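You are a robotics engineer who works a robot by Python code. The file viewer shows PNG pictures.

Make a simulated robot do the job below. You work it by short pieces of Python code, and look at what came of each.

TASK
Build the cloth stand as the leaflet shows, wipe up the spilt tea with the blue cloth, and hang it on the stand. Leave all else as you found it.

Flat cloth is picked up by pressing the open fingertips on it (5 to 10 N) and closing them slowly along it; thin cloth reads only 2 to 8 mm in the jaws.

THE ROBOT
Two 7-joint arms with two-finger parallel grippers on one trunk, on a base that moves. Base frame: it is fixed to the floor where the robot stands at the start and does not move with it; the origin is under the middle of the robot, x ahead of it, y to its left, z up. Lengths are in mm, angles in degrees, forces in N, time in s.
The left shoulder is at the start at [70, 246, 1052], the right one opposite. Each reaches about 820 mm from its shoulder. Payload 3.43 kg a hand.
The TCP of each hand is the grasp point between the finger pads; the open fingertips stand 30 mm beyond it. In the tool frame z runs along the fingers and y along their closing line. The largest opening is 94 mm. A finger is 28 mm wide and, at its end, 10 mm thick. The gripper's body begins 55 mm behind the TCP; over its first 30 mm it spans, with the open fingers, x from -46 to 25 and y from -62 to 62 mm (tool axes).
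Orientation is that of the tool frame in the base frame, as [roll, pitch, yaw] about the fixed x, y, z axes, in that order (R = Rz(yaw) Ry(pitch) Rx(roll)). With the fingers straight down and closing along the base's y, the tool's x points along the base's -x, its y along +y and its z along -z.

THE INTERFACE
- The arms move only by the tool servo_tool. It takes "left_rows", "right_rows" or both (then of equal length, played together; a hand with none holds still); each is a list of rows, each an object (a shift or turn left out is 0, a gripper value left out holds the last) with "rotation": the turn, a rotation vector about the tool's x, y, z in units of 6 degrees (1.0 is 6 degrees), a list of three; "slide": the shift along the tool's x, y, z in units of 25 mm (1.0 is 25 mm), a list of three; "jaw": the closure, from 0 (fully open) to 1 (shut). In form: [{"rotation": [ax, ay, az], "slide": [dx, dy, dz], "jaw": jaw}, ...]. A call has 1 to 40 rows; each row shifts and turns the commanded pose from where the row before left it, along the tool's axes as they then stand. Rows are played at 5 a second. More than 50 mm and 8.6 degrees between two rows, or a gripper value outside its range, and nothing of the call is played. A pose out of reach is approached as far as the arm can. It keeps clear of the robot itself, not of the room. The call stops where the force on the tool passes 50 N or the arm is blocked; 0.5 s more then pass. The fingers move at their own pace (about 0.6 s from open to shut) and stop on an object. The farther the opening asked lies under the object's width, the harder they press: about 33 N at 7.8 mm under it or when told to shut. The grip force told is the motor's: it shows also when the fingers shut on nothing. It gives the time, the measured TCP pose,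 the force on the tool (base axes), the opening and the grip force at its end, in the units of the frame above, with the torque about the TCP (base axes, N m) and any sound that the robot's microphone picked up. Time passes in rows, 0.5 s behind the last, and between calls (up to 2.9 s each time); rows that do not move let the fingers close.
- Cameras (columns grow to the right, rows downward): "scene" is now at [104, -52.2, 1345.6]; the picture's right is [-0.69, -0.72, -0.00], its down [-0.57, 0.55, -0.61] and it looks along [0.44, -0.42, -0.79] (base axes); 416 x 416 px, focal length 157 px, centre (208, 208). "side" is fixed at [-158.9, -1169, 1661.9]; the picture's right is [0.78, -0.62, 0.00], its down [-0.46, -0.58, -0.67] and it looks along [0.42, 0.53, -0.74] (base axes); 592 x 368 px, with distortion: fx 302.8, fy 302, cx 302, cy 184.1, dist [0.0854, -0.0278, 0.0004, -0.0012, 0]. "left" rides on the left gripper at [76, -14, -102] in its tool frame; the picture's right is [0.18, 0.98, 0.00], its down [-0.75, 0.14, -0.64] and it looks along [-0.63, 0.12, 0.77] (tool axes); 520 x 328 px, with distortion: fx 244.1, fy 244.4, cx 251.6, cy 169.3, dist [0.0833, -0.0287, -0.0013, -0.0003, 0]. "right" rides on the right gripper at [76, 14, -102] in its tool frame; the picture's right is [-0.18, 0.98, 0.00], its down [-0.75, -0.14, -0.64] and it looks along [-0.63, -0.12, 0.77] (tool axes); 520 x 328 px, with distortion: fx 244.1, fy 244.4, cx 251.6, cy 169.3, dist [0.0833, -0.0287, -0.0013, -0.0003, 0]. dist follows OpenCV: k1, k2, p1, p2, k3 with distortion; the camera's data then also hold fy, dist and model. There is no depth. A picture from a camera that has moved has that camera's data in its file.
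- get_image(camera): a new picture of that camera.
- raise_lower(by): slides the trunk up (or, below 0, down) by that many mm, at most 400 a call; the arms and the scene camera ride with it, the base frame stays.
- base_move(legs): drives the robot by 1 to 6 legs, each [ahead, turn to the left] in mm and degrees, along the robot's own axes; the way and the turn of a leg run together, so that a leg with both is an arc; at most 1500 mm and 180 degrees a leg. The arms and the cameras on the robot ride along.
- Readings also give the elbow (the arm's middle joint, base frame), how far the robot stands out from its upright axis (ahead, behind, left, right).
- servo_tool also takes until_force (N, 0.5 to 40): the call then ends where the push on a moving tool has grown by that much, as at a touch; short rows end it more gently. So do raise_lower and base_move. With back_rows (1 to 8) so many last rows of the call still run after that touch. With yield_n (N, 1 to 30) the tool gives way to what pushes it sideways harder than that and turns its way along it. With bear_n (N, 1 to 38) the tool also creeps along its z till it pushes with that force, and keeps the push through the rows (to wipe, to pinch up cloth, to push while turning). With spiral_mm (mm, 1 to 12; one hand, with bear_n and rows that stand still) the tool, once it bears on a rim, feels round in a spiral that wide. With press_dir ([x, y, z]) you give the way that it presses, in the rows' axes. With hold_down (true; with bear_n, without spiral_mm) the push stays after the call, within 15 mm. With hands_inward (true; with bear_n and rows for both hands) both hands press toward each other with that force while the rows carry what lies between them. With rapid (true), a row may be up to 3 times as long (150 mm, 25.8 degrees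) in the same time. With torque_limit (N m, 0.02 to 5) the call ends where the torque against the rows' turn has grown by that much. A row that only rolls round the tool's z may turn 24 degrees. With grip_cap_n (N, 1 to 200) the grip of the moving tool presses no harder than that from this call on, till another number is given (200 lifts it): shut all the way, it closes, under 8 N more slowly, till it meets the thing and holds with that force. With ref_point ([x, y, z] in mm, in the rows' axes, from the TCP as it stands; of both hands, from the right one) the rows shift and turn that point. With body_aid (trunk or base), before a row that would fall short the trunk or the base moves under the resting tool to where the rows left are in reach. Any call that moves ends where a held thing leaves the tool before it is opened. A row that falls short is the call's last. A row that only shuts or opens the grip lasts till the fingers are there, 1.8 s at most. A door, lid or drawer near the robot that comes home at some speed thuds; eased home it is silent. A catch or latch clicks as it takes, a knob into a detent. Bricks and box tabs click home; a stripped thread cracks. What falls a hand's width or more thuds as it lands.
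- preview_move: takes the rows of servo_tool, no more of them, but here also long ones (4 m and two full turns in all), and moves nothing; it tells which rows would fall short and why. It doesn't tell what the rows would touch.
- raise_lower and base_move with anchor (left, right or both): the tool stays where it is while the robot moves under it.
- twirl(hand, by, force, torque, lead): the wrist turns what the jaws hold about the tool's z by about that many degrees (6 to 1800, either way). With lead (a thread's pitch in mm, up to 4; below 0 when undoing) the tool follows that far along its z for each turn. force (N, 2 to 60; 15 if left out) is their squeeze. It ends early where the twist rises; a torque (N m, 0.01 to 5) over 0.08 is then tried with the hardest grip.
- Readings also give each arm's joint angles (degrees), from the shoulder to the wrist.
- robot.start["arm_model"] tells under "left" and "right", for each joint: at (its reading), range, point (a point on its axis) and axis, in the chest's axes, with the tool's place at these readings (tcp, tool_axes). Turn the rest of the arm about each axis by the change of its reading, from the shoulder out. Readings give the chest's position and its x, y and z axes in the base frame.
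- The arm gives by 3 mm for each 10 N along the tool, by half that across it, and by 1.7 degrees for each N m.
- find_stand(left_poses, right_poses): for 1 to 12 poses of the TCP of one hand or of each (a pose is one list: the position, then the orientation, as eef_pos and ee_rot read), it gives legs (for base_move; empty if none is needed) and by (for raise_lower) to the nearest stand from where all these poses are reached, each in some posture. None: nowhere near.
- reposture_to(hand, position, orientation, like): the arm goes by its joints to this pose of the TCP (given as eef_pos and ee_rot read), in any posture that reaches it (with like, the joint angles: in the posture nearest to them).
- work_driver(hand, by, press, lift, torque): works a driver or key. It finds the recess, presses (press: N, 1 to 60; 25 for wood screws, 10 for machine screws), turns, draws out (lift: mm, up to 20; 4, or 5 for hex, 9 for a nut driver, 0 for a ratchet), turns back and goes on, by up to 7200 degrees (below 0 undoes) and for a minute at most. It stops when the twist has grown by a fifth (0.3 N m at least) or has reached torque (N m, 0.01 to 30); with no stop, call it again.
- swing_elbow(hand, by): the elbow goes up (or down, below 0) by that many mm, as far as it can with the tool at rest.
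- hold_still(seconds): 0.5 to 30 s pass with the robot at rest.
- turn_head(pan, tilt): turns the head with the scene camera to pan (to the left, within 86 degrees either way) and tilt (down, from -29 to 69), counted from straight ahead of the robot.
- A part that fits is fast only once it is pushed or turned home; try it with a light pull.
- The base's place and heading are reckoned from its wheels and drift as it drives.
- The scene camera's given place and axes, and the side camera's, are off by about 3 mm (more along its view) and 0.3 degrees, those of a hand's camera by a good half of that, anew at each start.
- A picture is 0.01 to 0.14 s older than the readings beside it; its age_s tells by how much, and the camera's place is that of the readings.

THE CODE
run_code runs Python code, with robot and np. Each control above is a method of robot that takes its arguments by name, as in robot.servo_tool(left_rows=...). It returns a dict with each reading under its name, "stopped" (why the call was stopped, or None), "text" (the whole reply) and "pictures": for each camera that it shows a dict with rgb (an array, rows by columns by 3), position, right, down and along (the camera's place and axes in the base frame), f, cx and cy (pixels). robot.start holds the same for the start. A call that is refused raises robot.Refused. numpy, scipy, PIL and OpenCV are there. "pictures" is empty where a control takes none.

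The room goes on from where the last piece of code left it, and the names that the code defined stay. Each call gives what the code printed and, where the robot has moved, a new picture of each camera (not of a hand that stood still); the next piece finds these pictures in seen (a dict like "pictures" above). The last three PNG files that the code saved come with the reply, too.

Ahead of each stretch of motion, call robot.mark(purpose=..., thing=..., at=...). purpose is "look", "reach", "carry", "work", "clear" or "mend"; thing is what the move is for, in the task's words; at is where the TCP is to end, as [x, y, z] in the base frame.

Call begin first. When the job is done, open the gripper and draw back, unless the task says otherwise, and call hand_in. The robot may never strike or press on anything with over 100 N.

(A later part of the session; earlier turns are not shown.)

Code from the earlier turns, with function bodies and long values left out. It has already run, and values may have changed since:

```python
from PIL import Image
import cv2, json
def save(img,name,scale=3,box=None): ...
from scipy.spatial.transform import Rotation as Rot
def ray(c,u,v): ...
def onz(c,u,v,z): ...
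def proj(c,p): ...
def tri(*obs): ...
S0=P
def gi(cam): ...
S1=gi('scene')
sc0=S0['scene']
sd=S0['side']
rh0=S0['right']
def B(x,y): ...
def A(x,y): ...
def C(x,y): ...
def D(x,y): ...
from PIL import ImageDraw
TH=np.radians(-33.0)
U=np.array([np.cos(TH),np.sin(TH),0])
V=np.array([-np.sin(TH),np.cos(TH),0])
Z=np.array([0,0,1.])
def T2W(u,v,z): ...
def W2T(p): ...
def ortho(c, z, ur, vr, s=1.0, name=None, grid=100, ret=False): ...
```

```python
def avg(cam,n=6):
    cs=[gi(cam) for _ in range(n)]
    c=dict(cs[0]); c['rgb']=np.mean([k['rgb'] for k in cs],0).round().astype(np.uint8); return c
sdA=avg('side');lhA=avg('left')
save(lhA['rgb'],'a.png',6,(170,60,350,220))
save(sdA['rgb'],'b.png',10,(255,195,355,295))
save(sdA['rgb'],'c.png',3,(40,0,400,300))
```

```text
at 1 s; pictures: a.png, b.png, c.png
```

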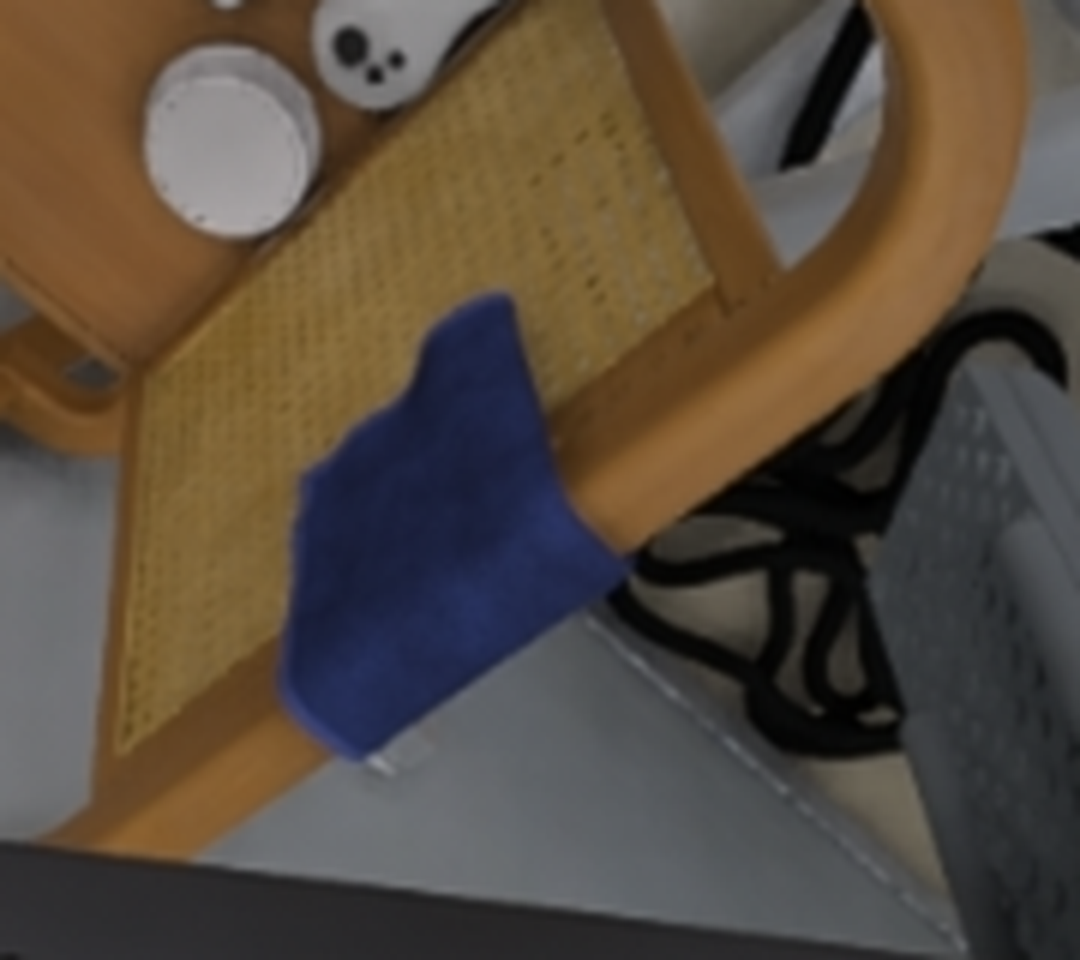

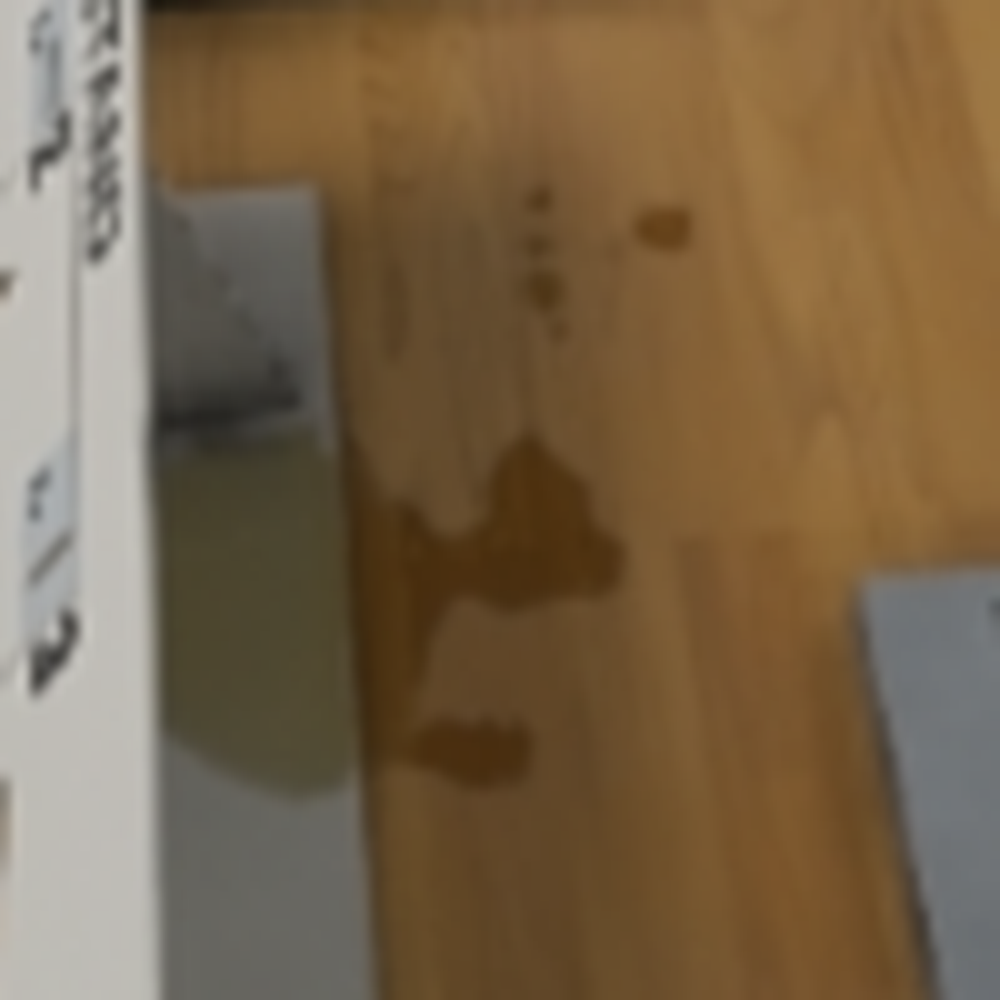

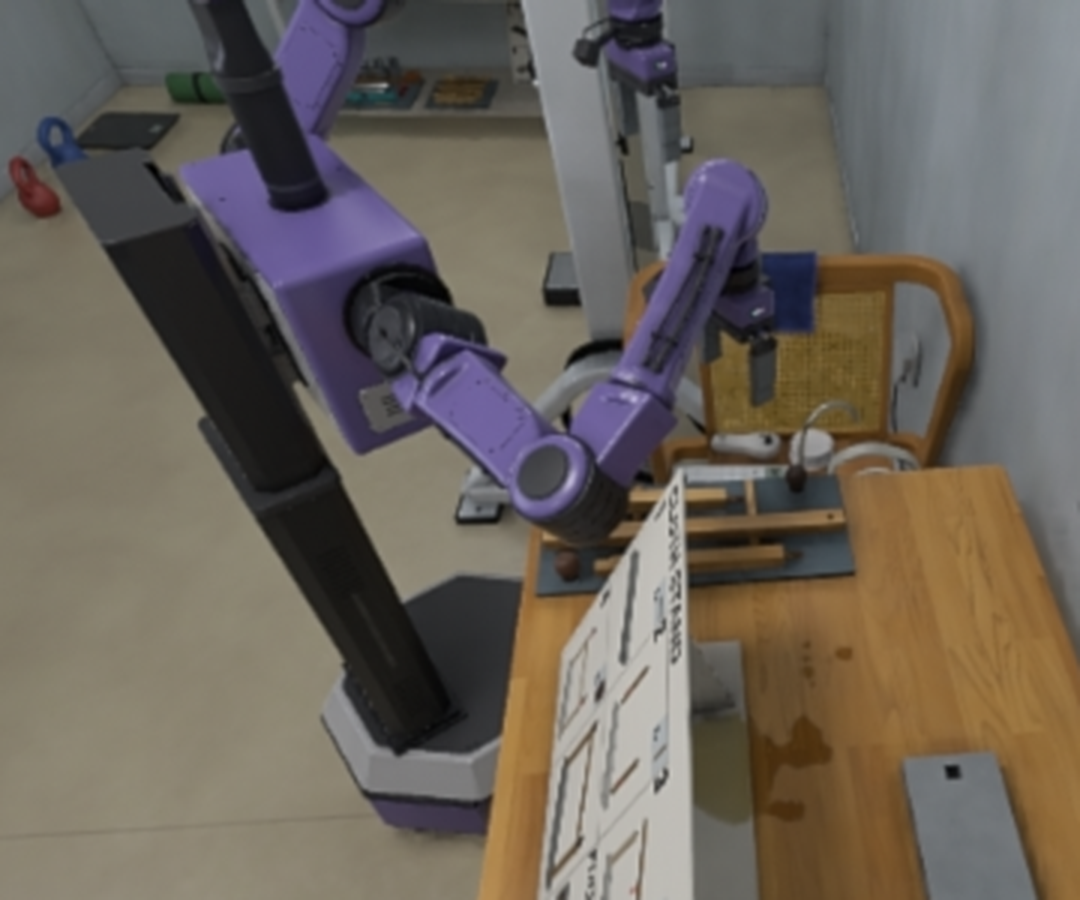

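```python
def L(x,y): return (lhA,170+x/6-.42,60+y/6-.42)
def E(x,y): return (sdA,40+x/3-.33,y/3-.33)
for n,o in dict(frontbot_near=(L(510,293),A(349,692),C(1205,380)),frontbot_far=(L(303,472),A(360,632),B(526,200)),
  topback_near=(L(630,565),A(260,652)),topback_far=(L(358,760),A(292,580),C(1203,606),B(528,97))).items():
    p,e=tri(*o);print(n,p,W2T(p),e)
# chest corners
p,e=tri(A(765,758),E(424,240));print('chest top front right',p,e)
p,e=tri(A(1158,1095),E(283,290));print('chest top back right',p,e)
o,d=ray(*E(358,452));print(o+d*((-160-o[1])/d[1]))
o,d=ray(*E(105,245));print(o+d*((-60-o[1])/d[1]))
AM=robot.start['arm_model']
def fk(side,q,chest_p=np.zeros(3),chest_R=np.eye(3)):
    m=AM[side];R=np.eye(3);t=np.zeros(3);pts=[]
    for a0,p,ax,qi in zip(m['at'],m['point'],m['axis'],q):
        p=np.array(p);ax=np.array(ax)/np.linalg.norm(ax)
        pts.append(R@p+t)
        Ri=Rot.from_rotvec(ax*np.radians(qi-a0)).as_matrix()
        t=R@(p-Ri@p)+t;R=R@Ri
    tcp=R@np.array(m['tcp'])+t;Rt=R@np.array(m['tool_axes']).T
    return chest_R@tcp+chest_p,chest_R@Rt,np.array(pts)@chest_R.T+chest_p
for s in ['left','right']:
    p,R,pts=fk(s,[0,0,0,0,0,0,0]);print(s,p,R,pts,sep='\n')
```

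```text
frontbot_near [683.79   4.68 677.97] [570.92 376.34 677.97] [1.8, 1.7, 0.9]
frontbot_far [784.45 -65.19 682.04] [693.4  372.57 682.04] [5.7, 4.8, 4.8]
topback_near [710.77  51.68 812.7 ] [567.96 430.46 812.7 ] [3.3, 3.3]
topback_far [820.45 -29.2  809.33] [703.99 422.36 809.33] [1.9, 2.1, 4.2, 2.7]
chest top front right [ 122.26 -161.78 1127.35] [2.0, 2.0]
chest top back right [ -35.35 -161.64 1124.34] [4.6, 4.6]
[ -33.45 -160.    896.64]
[-149.55  -60.   1165.47]
left
[  70.11  246.48 -813.97]
[[-1.  0.  0.]
 [ 0.  1. -0.]
 [-0. -0. -1.]]
[[  69.9   177.3     0.  ]
 [  69.91  246.5    -0.03]
 [  69.97  246.54  -86.89]
 [  40.29  246.52 -289.56]
 [  69.99  246.45 -396.65]
 [  70.03  246.4  -623.97]
 [  70.12  246.42 -678.97]]
right
[  70.12 -246.13 -813.95]
[[-1. -0.  0.]
 [-0.  1. -0.]
 [-0. -0. -1.]]
[[  69.9  -176.8     0.1 ]
 [  69.89 -246.      0.12]
 [  69.99 -245.99  -86.82]
 [  40.35 -246.12 -289.48]
 [  69.99 -246.1  -396.55]
 [  70.09 -246.15 -623.95]
 [  70.12 -246.16 -678.95]]
at 1 s; pictures: none, as the robot has not moved
```

```python
import time
from scipy.optimize import least_squares
def rodr(ax,a):
    K=np.array([[0,-ax[2],ax[1]],[ax[2],0,-ax[0]],[-ax[1],ax[0],0]])
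    return np.eye(3)+np.sin(a)*K+(1-np.cos(a))*K@K
MD={}
for s in AM:
    m=AM[s];MD[s]=(np.array(m['at']),np.array(m['point']),np.array([np.array(a)/np.linalg.norm(a) for a in m['axis']]),np.array(m['tcp']),Rot.from_matrix(np.array(m['tool_axes']).T).as_matrix(),np.array(m['range']))
def fkj(side,q):
    at,P_,AX,tcp,TA,rg=MD[side];R=np.eye(3);t=np.zeros(3);pts=np.zeros((7,3));axs=np.zeros((7,3))
    for i in range(7):
        pts[i]=R@P_[i]+t;axs[i]=R@AX[i]
        Ri=rodr(AX[i],np.radians(q[i]-at[i]));t=R@(P_[i]-Ri@P_[i])+t;R=R@Ri
    return R@tcp+t,R@TA,pts,axs
def ik(side,p,R,q0,it=60,margin=2):
    rg=MD[side][5];q=np.array(q0,float)
    for k in range(it):
        t,Rt,pts,axs=fkj(side,q)
        e=np.r_[(p-t)/300,Rot.from_matrix(R@Rt.T).as_rotvec()]
        if np.linalg.norm(e)<2e-3: return q
        J=np.vstack([np.cross(axs,t-pts).T/300,axs.T])
        free=np.ones(7)
        for _ in range(2):
            Jf=J*free
            dq=np.degrees(Jf.T@np.linalg.solve(Jf@Jf.T+.003*np.eye(6),e))
            hit=((q+dq<rg[:,0]+margin)|(q+dq>rg[:,1]-margin))&((q<=rg[:,0]+margin+1e-6)|(q>=rg[:,1]-margin-1e-6))
            if not hit.any():break
            free[hit]=0
        m=np.abs(dq).max()
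        if m>25:dq*=25/m
        q=np.clip(q+dq,rg[:,0]+margin,rg[:,1]-margin)
    return None
# work in table frame
def chestT(u,v,h,z): return np.array([u,v,z]),Rot.from_euler('z',h,degrees=True).as_matrix()
def leaf_dist(P_):
    a=np.array([318,856.]);b=np.array([469,1116.]);d=b-a
    q=P_[:,[0,2]];t=np.clip((q-a)@d/(d@d),0,1);dd=np.linalg.norm(q-a-t[:,None]*d,axis=1)
    dv=np.maximum(0,np.maximum(P_[:,1]+460,-880-P_[:,1]))
    return np.hypot(dd,dv)
def spheres(side,q,cp,cR):
    t,Rt,pts,axs=fkj(side,q);S=[]
    def seg(a,b,r,n):
        for s in np.linspace(0,1,n):S.append(np.r_[a+(b-a)*s,r])
    seg(pts[1],pts[3],55,6);seg(pts[3]-axs[3]*35,pts[3]+axs[3]*35,52,2);seg(pts[3],pts[4],55,3);seg(pts[4],pts[5],48,6)
    seg(pts[5],pts[5],62,1);seg(pts[5],t-Rt[:,2]*100,45,3)
    cy=14 if side=='right' else -14
    for loc,r in [((-10,35,-75),36),((-10,-35,-75),36),((80,cy,-108),28)]:S.append(np.r_[t+Rt@np.array(loc),r])
    S=np.array(S);S[:,:3]=S[:,:3]@cR.T+cp;return S
def clear(side,q,cp,cR,leaf=True):
    S=spheres(side,q,cp,cR);c=[885-S[:,0]-S[:,3],np.where((S[:,0]>230)&(S[:,1]<-170),S[:,2]-853-S[:,3],999)]
    if leaf:c.append(leaf_dist(S[:,:3])-S[:,3])
    # own chest and head
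    Lc=(S[4:,:3]-cp)@cR;d=np.maximum(np.abs(Lc-[43,0,-40])-[79,162,115],0);c.append(np.linalg.norm(d,axis=1)-S[4:,3])
    d=np.c_[Lc[:,0]-50,Lc[:,1],np.maximum(0,Lc[:,2]-330)];c.append(np.linalg.norm(d,axis=1)-70-S[4:,3])
    return min(x.min() for x in c)
rng=np.random.default_rng(0)
def sols(side,pT,RT,st,n=14,leaf=True):
    cp,cR=chestT(*st);p=cR.T@(np.array(pT)-cp);R=cR.T@RT
    if np.linalg.norm(p-190*R[:,2]-MD[side][1][1])>622:return []
    out=[];rg=MD[side][5]
    for i in range(n):
        q0=np.array([rng.uniform(20,160),rng.uniform(0,100),rng.uniform(-60,100),rng.uniform(30,110),*rng.uniform(-140,140,3)])
        q=ik(side,p,R,q0,40)
        if q is not None:out.append((clear(side,q,cp,cR,leaf),q))
    return sorted(out,key=lambda a:-a[0])
def RZX(z,x):
    z=np.array(z,float);z/=np.linalg.norm(z);x=np.array(x,float);x=x-z*(x@z);x/=np.linalg.norm(x);return np.c_[x,np.cross(z,x),z]
poses={'postA':((470,-250,885),RZX((-1,0,-1),(-1,0,1))),'postB':((520,-340,885),RZX((-1,0,-1),(-1,0,1))),
 'bar':((470,-300,885),RZX((0,0,-1),(-1,0,0))),'k1':((597,-230,890),RZX((0,0,-1),(-1,0,0))),'k2':((320,-345,890),RZX((0,0,-1),(-1,0,0))),
 'H1':((702,-652,1030),RZX((1,0,-1),(-1,0,-1))),'H2u':((702,-974,1030),RZX((1,0,-1),(-1,0,-1))),'H2v':((702,-974,1030),RZX((0,-1,-1),(0,1,-1))),
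 'barP':((702,-813,1100),RZX((0,0,-1),(0,1,0))),'K1':((702,-652,1110),RZX((0,0,-1),(-1,0,0))),'K2':((702,-974,1110),RZX((0,0,-1),(-1,0,0)))}
t0=time.time()
for side,st in [('right',(60,-560,45,1260)),('right',(80,-560,60,1260)),('right',(120,-560,45,1260)),('right',(60,-620,60,1260)),('right',(120,-600,75,1260)),('left',(120,-640,-45,1260)),('left',(60,-640,-70,1260))]:
    print(side,st,{k:(round(s[0][0]) if (s:=sols(side,*v,st)) else None) for k,v in poses.items()},round(time.time()-t0))
# legs
print(W2T(onz(*A(657,694),0)),W2T(onz(*D(886,868),0)),W2T(onz(*D(312,980),0)))
```

```text
right (60, -560, 45, 1260) {'postA': 42, 'postB': 42, 'bar': 71, 'k1': 76, 'k2': 56, 'H1': 48, 'H2u': 83, 'H2v': 112, 'barP': 112, 'K1': 121, 'K2': 121} 3
right (80, -560, 60, 1260) {'postA': 42, 'postB': 42, 'bar': 71, 'k1': 76, 'k2': 56, 'H1': None, 'H2u': 83, 'H2v': 112, 'barP': 112, 'K1': 121, 'K2': 121} 6
right (120, -560, 45, 1260) {'postA': 42, 'postB': 42, 'bar': 71, 'k1': 76, 'k2': 56, 'H1': None, 'H2u': 83, 'H2v': 112, 'barP': 112, 'K1': 121, 'K2': 121} 9
right (60, -620, 60, 1260) {'postA': 42, 'postB': 42, 'bar': 71, 'k1': 76, 'k2': 56, 'H1': 48, 'H2u': 83, 'H2v': 112, 'barP': 112, 'K1': 121, 'K2': 121} 12
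right (120, -600, 75, 1260) {'postA': 42, 'postB': 42, 'bar': 71, 'k1': 76, 'k2': 55, 'H1': None, 'H2u': 83, 'H2v': 112, 'barP': 112, 'K1': 117, 'K2': 117} 15
left (120, -640, -45, 1260) {'postA': 42, 'postB': 42, 'bar': 71, 'k1': 76, 'k2': None, 'H1': 48, 'H2u': 83, 'H2v': 112, 'barP': 112, 'K1': 121, 'K2': 121} 18
left (60, -640, -70, 1260) {'postA': 42, 'postB': 42, 'bar': 71, 'k1': 76, 'k2': 22, 'H1': 48, 'H2u': 83, 'H2v': 112, 'barP': 112, 'K1': 121, 'K2': 121} 19
[ 835.96 -231.84    0.  ] [ 318.08 -970.51    0.  ] [ 841.72 -225.57    0.  ]
at 1 s; pictures: none, as the robot has not moved
```

```python
def simlegs(st,legs,n=20):
    u,v,h=st;out=[(u,v,h)]
    for a,t in legs:
        for i in range(n):
            hm=np.radians(h+t/n/2);u+=a/n*np.cos(hm);v+=a/n*np.sin(hm);h+=t/n;out.append((u,v,h))
    return np.array(out)
st0=(*W2T([-2.1,.7,0])[:2],32.9)
def res(x):
    legs=[(x[0],x[1]),(x[2],x[3]),(x[4],x[5])];p=simlegs(st0,legs)
    d=np.hypot(p[:,0]-300,p[:,1]+228)
    return np.r_[(p[-1]-[70,-590,52])*[1,1,5],np.maximum(0,365-d.min()),x[0::2]*.01,x[1::2]*.04]
s=least_squares(res,[-150,60,-350,20,-200,-60]);legs=s.x.reshape(3,2).round(0);p=simlegs(st0,legs);print(legs,p[::6],np.hypot(p[:,0]-300,p[:,1]+228).min())
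```

```text
[[-251.   71.]
 [-367.   24.]
 [ -46.  -76.]] [[  -2.14   -0.56   32.9 ]
 [ -56.41  -52.15   54.2 ]
 [ -88.24 -119.93   75.5 ]
 [ -93.26 -194.64   96.8 ]
 [ -68.16 -289.75  108.7 ]
 [ -26.41 -391.55  115.9 ]
 [  27.77 -487.31  123.1 ]
 [  72.96 -550.86  120.3 ]
 [  77.4  -563.83   97.5 ]
 [  76.47 -577.51   74.7 ]
 [  70.31 -589.76   51.9 ]] 365.09072934108286
at 1 s; pictures: none, as the robot has not moved
```

```python
robot.mark(purpose="reach",thing="posts of the cloth stand",at=[353.7,-433.4,1215.8])
r=robot.raise_lower(by=200)
def brief(r,sides=('right',)):
    print('t',r['time'],'stopped',r['stopped'])
    for s in sides:
        print(s,'T',W2T(r[s+'_eef_pos']),'rot',r[s+'_ee_rot'],'F(T)',W2T(r[s+'_ft_force']),'tq(T)',W2T(r[s+'_torque']),'gap',r[s+'_finger_gap'],'gf',r[s+'_grasp_force'])
        print('  q',r[s+'_joint angles'],'elbow',W2T(r[s+'_elbow']))
    ex=[l for l in r['text'].split('\n') if not l.startswith(('left_','right_','time','stands','chest axes','head','robot x','trunk'))]
    print('  ',' | '.join(ex))
brief(r,('left','right'))
R1=avg('right',3);S2=avg('scene',3)
save(R1['rgb'],'a.png',3,(0,0,400,220));save(S2['rgb'],'b.png',5,(110,130,330,330))
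```

```text
t 4.5 stopped None
left T [ 442.39  243.06 1309.6 ] rot [-180.0, -0.1, -180.0] F(T) [-0.31 -0.44  1.1 ] tq(T) [ 0.03  0.01 -0.01] gap 94.0 gf 0.1
  q [146.3, -10.3, 41.9, 57.9, 20.1, -109.5, 76.0] elbow [ 106.24  279.09 1471.  ]
right T [ 531.21 -171.32 1214.9 ] rot [-180.0, 0.1, 179.9] F(T) [ 1.07 -0.73  0.6 ] tq(T) [0.01 0.03 0.02] gap 93.9 gf 0.1
  q [140.8, 95.7, 69.1, 118.5, 26.5, 164.2, 132.0] elbow [ 357.43 -406.63 1243.5 ]
   chest position: [-0.4, 0.6, 1250.5]
at 4 s; pictures: scene, right, left, side, a.png, b.png
```

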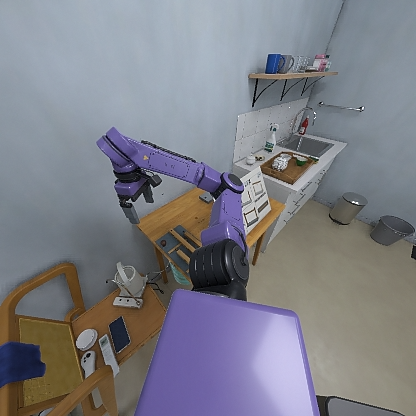

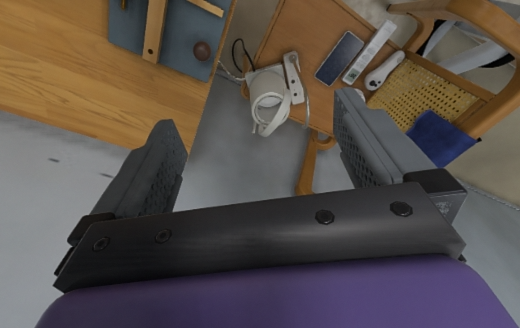

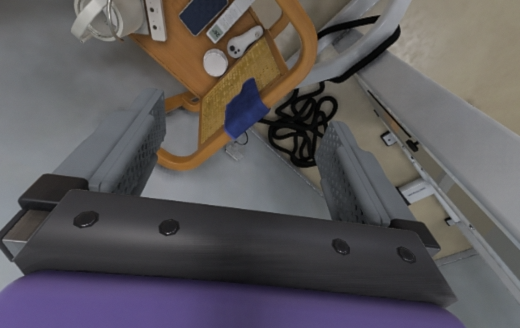

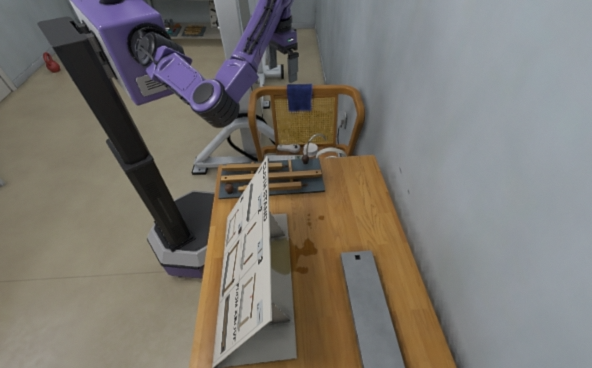

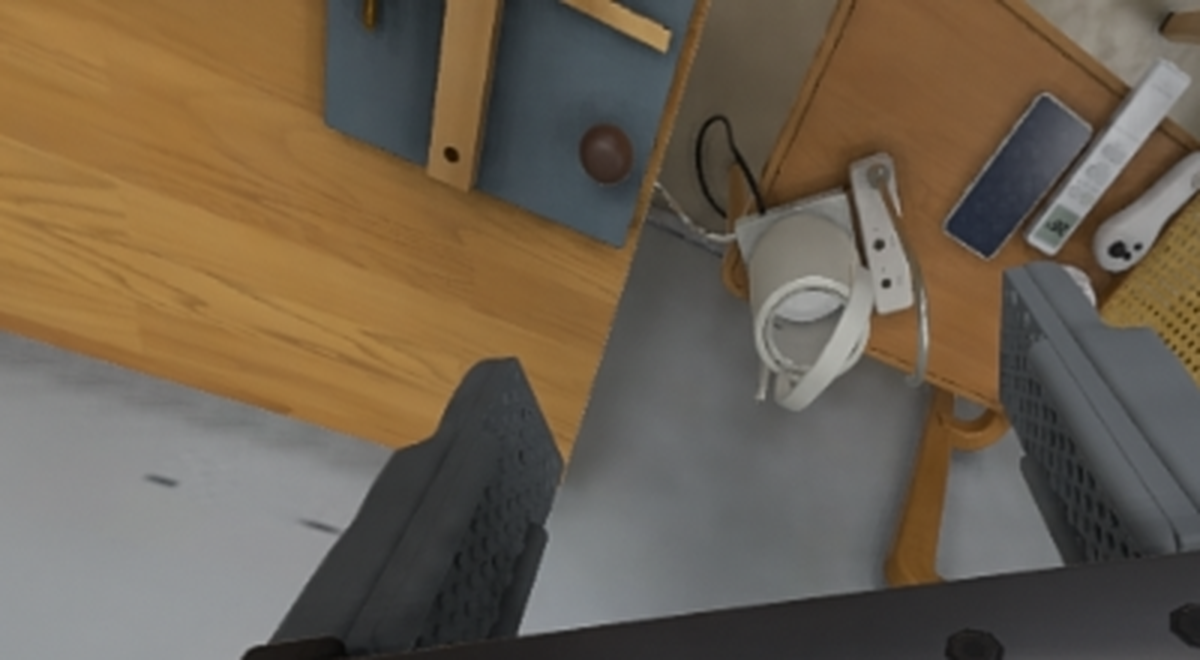

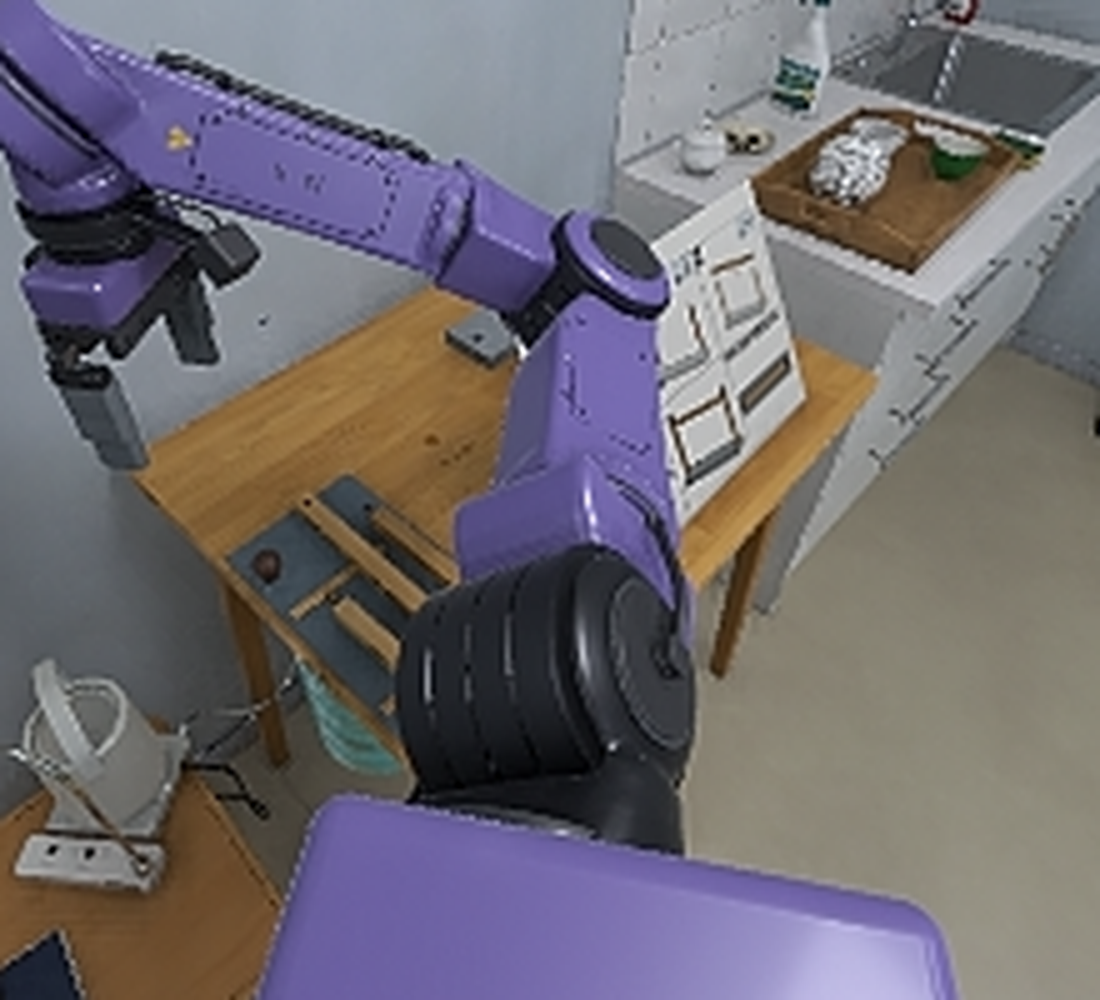

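```python
sdB=avg('side',8)
def rect_leaf(c,s=2.2,off=np.zeros(3)):
    TL=T2W(469,-461,1116)+off;TR=T2W(469,-881,1115)+off;BL=T2W(318,-459,858)+off
    W,H=int(420*s),int(300*s)
    a,b=np.meshgrid((np.arange(W)+.5)/W,(np.arange(H)+.5)/H)
    pts=TL+a[...,None]*(TR-TL)+b[...,None]*(BL-TL)
    px=proj(c,pts.reshape(-1,3)).reshape(H,W,2).astype(np.float32)
    return cv2.remap(c['rgb'],px[...,0],px[...,1],cv2.INTER_LANCZOS4)
Image.fromarray(rect_leaf(sdB)).save('a.png')
Image.fromarray(np.vstack([rect_leaf(S1,1.8),rect_leaf(sc0,1.8)])).save('b.png')
save(sdB['rgb'],'c.png',9,(210,145,340,210))
```

```text
at 4 s; pictures: a.png, b.png, c.png
```

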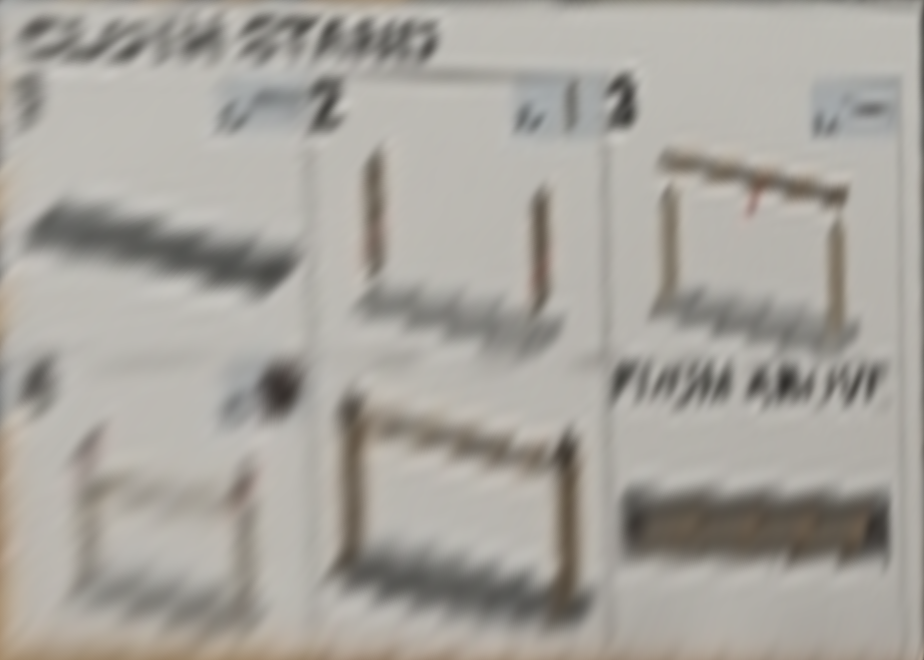

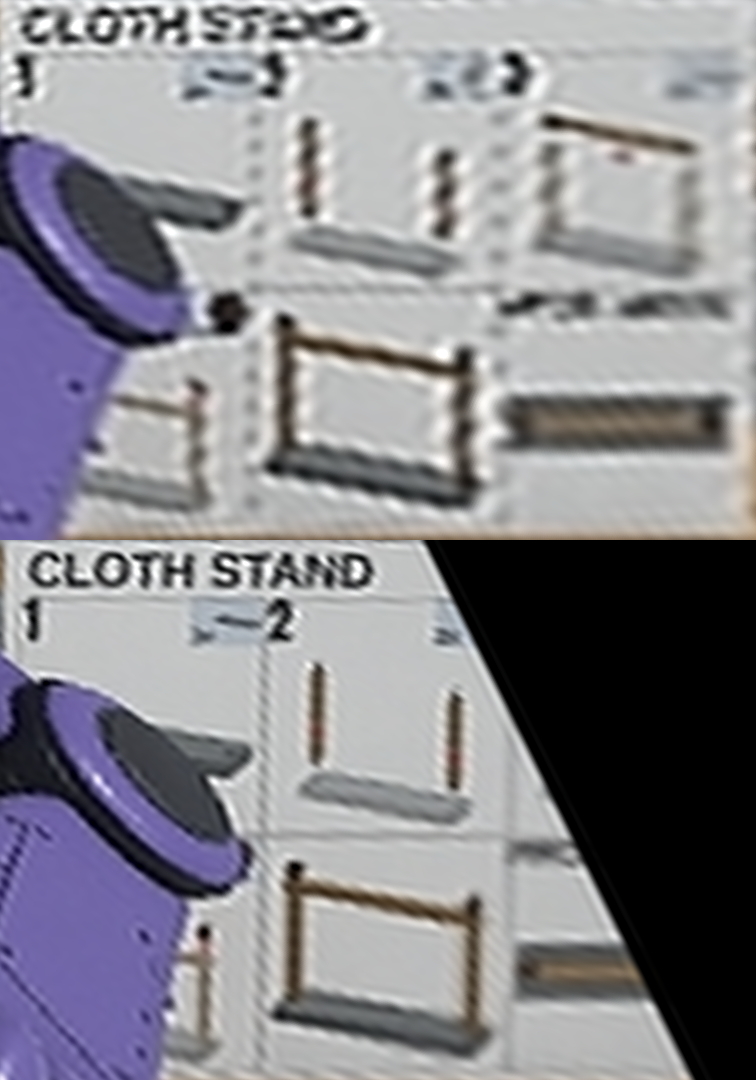

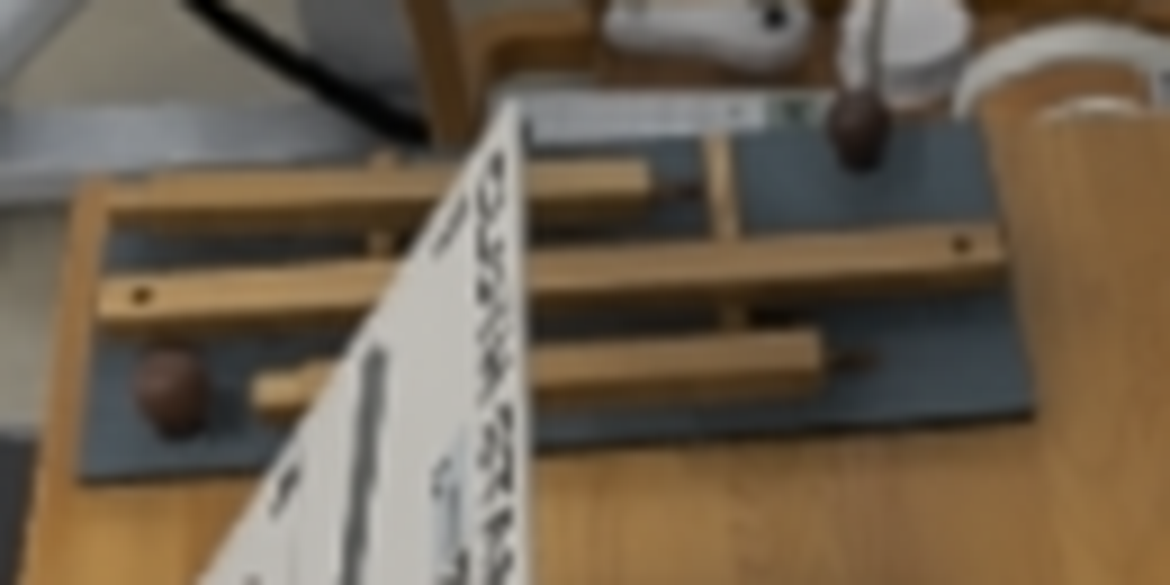

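```python
robot.mark(purpose="reach",thing="posts of the cloth stand",at=list(T2W(629,-578,1215)))
r=robot.base_move(legs=[[-251,71],[-367,24],[-46,-76]])
brief(r,('left','right'));print(r['robot x, y, heading'],W2T([*r['robot x, y, heading'][:2],0]))
```

```text
t 14.2 stopped stopped in leg 2: the robot was blocked (the scanner: something stands in the base's way); the commanded pose is now the measured one
left T [-206.28  -94.37 1312.3 ] rot [-180.0, 0.1, -86.7] F(T) [ 0.36 -0.    0.7 ] tq(T) [ 0.02 -0.01 -0.02] gap 94.0 gf 0.1
  q [146.3, -10.3, 41.9, 57.8, 20.2, -109.6, 76.0] elbow [-223.35 -427.04 1472.3 ]
right T [ 202.19   20.06 1216.  ] rot [180.0, 0.0, -86.7] F(T) [ 0.08  0.05 -0.4 ] tq(T) [ 0.04 -0.    0.02] gap 93.9 gf 0.1
  q [141.0, 95.6, 68.8, 118.4, 26.8, 163.9, 132.2] elbow [ 447.1 -142.6 1243.5]
   chest position: [-231.5, -470.6, 1250.5] | stops so far: 1 | stopped in leg 2: the robot was blocked (the scanner: something stands in the base's way); the commanded pose is now the measured one
[-231.7, -474.7, 93.4] [  64.22 -524.31    0.  ]
at 14 s; pictures: scene, right, left, side
```

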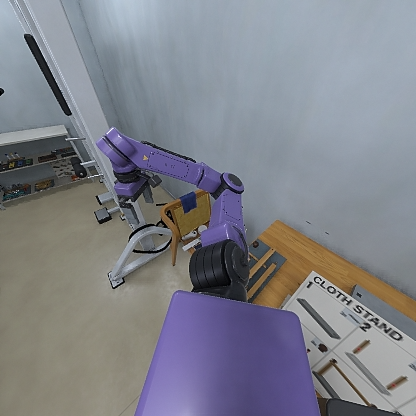

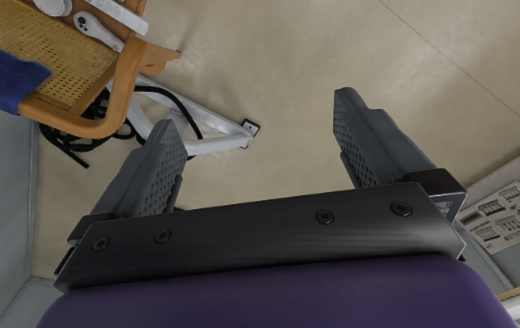

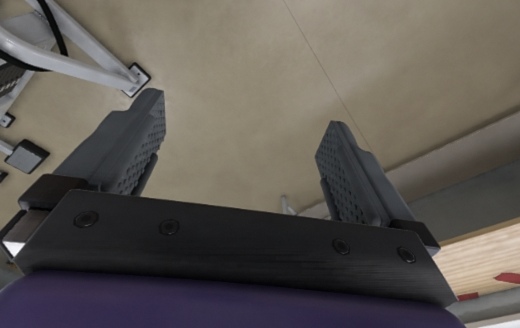

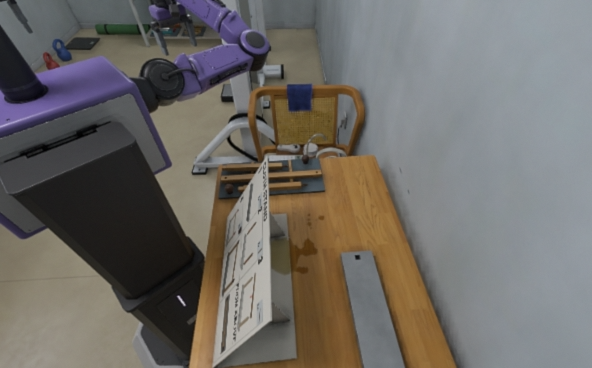

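```python
S3=avg('scene',6)
save(S3['rgb'],'a.png',7,(250,240,416,416))
Image.fromarray(rect_leaf(S3)).save('b.png')
sdC=avg('side',3)
save(sdC['rgb'],'c.png',4,(80,170,320,368))
```

```text
at 14 s; pictures: a.png, b.png, c.png
```

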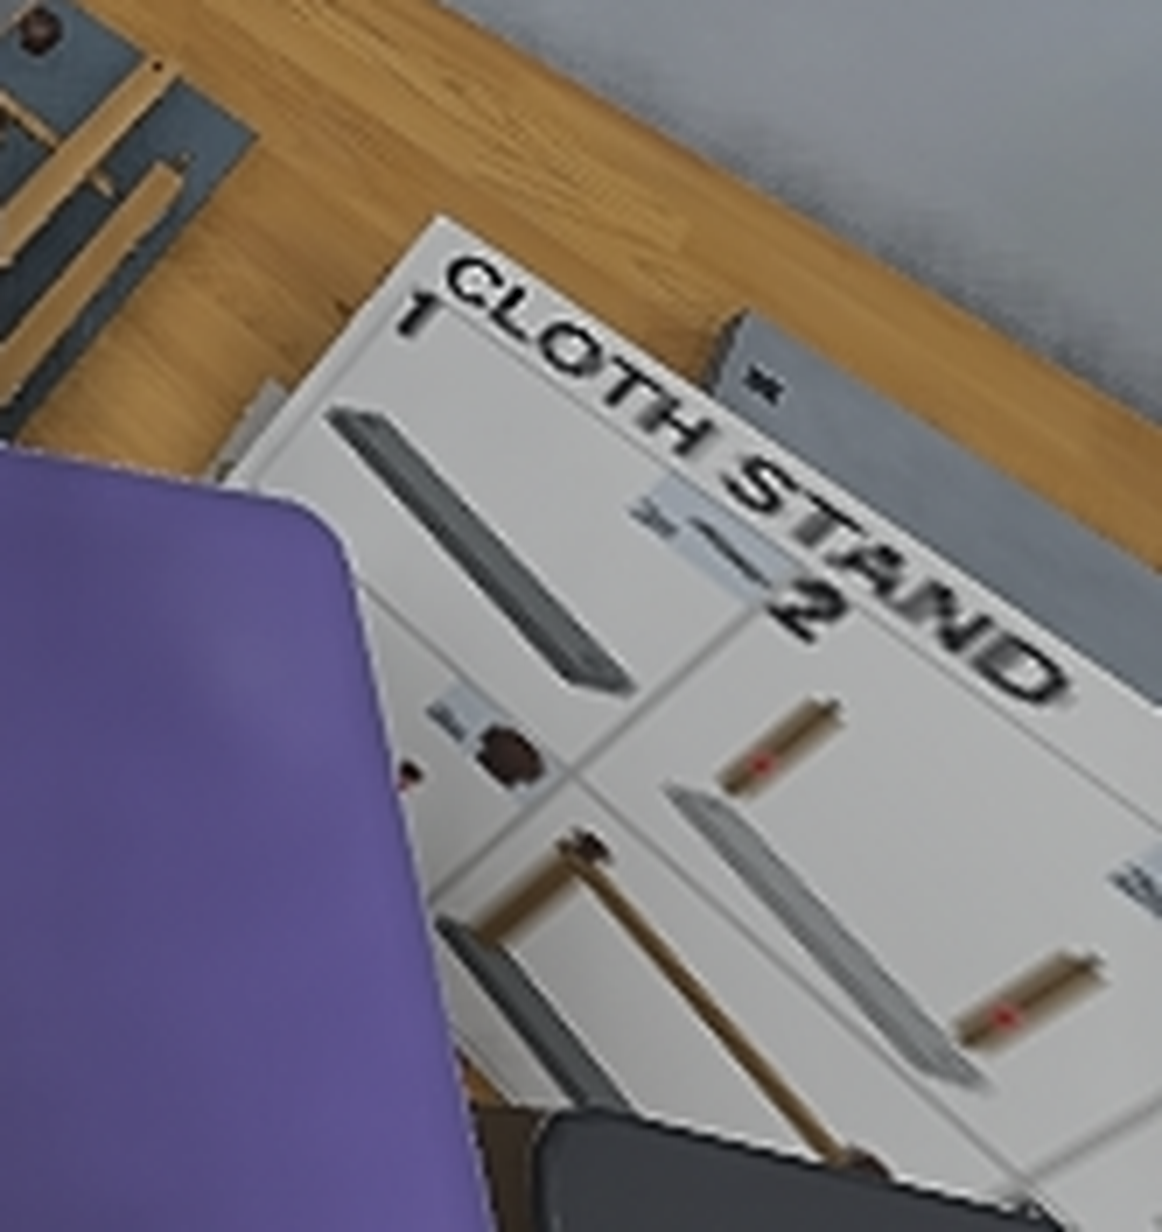

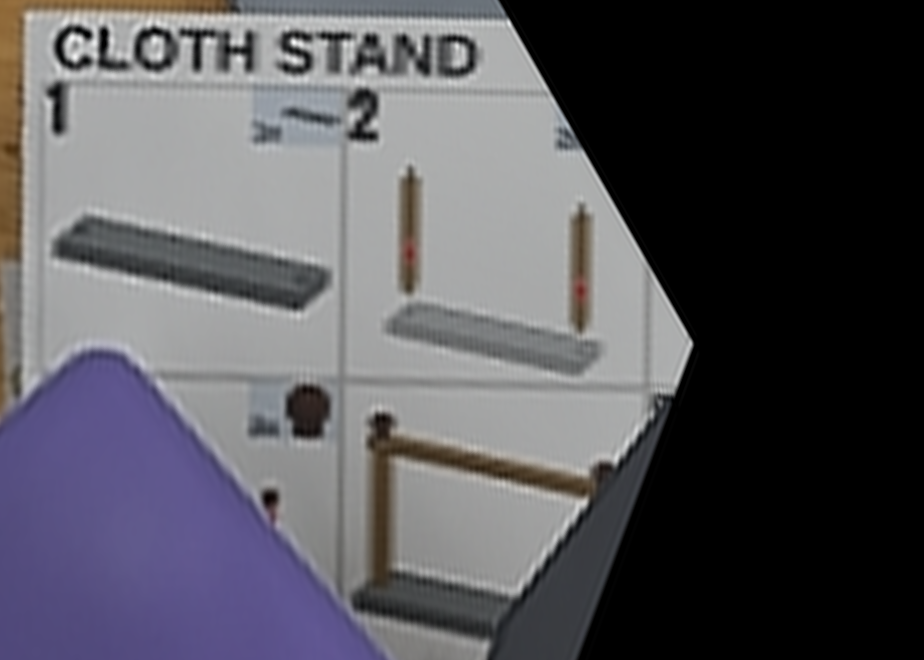

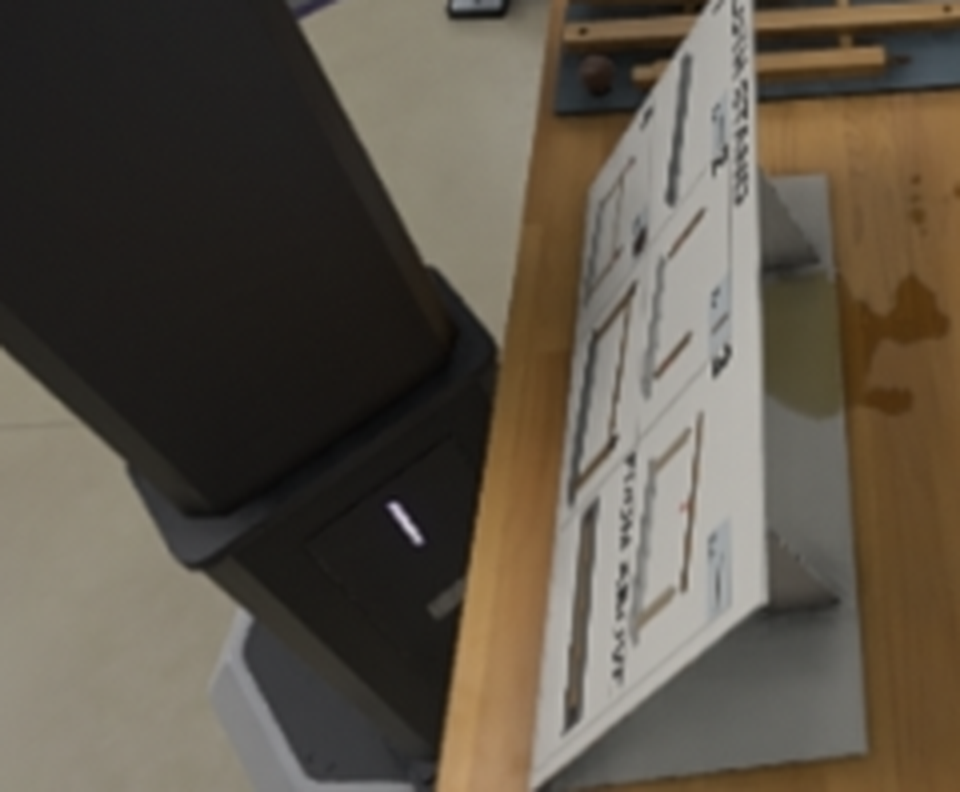

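```python
robot.mark(purpose="reach",thing="posts of the cloth stand",at=list(T2W(612,-578,1215)))
r=robot.base_move(legs=[[-10,-26],[-58,-48]])
brief(r,('left','right'));print(r['robot x, y, heading'],W2T([*r['robot x, y, heading'][:2],0]))
R2=avg('right',4);S4=avg('scene',4);sdD=avg('side',4)
save(R2['rgb'],'a.png',2.5);save(S4['rgb'],'b.png',3)
```

```text
t 18.9 stopped None
left T [ 391.55 -208.72 1312.2 ] rot [180.0, 0.0, -160.9] F(T) [-0.36  0.36  0.3 ] tq(T) [ 0.01 -0.02 -0.02] gap 94.0 gf 0.0
  q [146.3, -10.4, 41.8, 57.8, 20.3, -109.6, 76.0] elbow [  66.06 -283.69 1469.2 ]
right T [ 611.62 -571.48 1215.2 ] rot [-180.0, -0.1, -160.9] F(T) [-0.17 -0.47 -0.6 ] tq(T) [ 0.    0.   -0.02] gap 93.9 gf 0.2
  q [140.8, 95.5, 69.0, 118.4, 27.0, 163.7, 132.5] elbow [ 523.71 -853.81 1242.3 ]
   chest position: [-272.5, -518.1, 1251.5] | stops so far: 1
[-276.3, -517.8, 19.2] [  50.29 -584.75    0.  ]
at 19 s; pictures: scene, right, left, side, a.png, b.png
```

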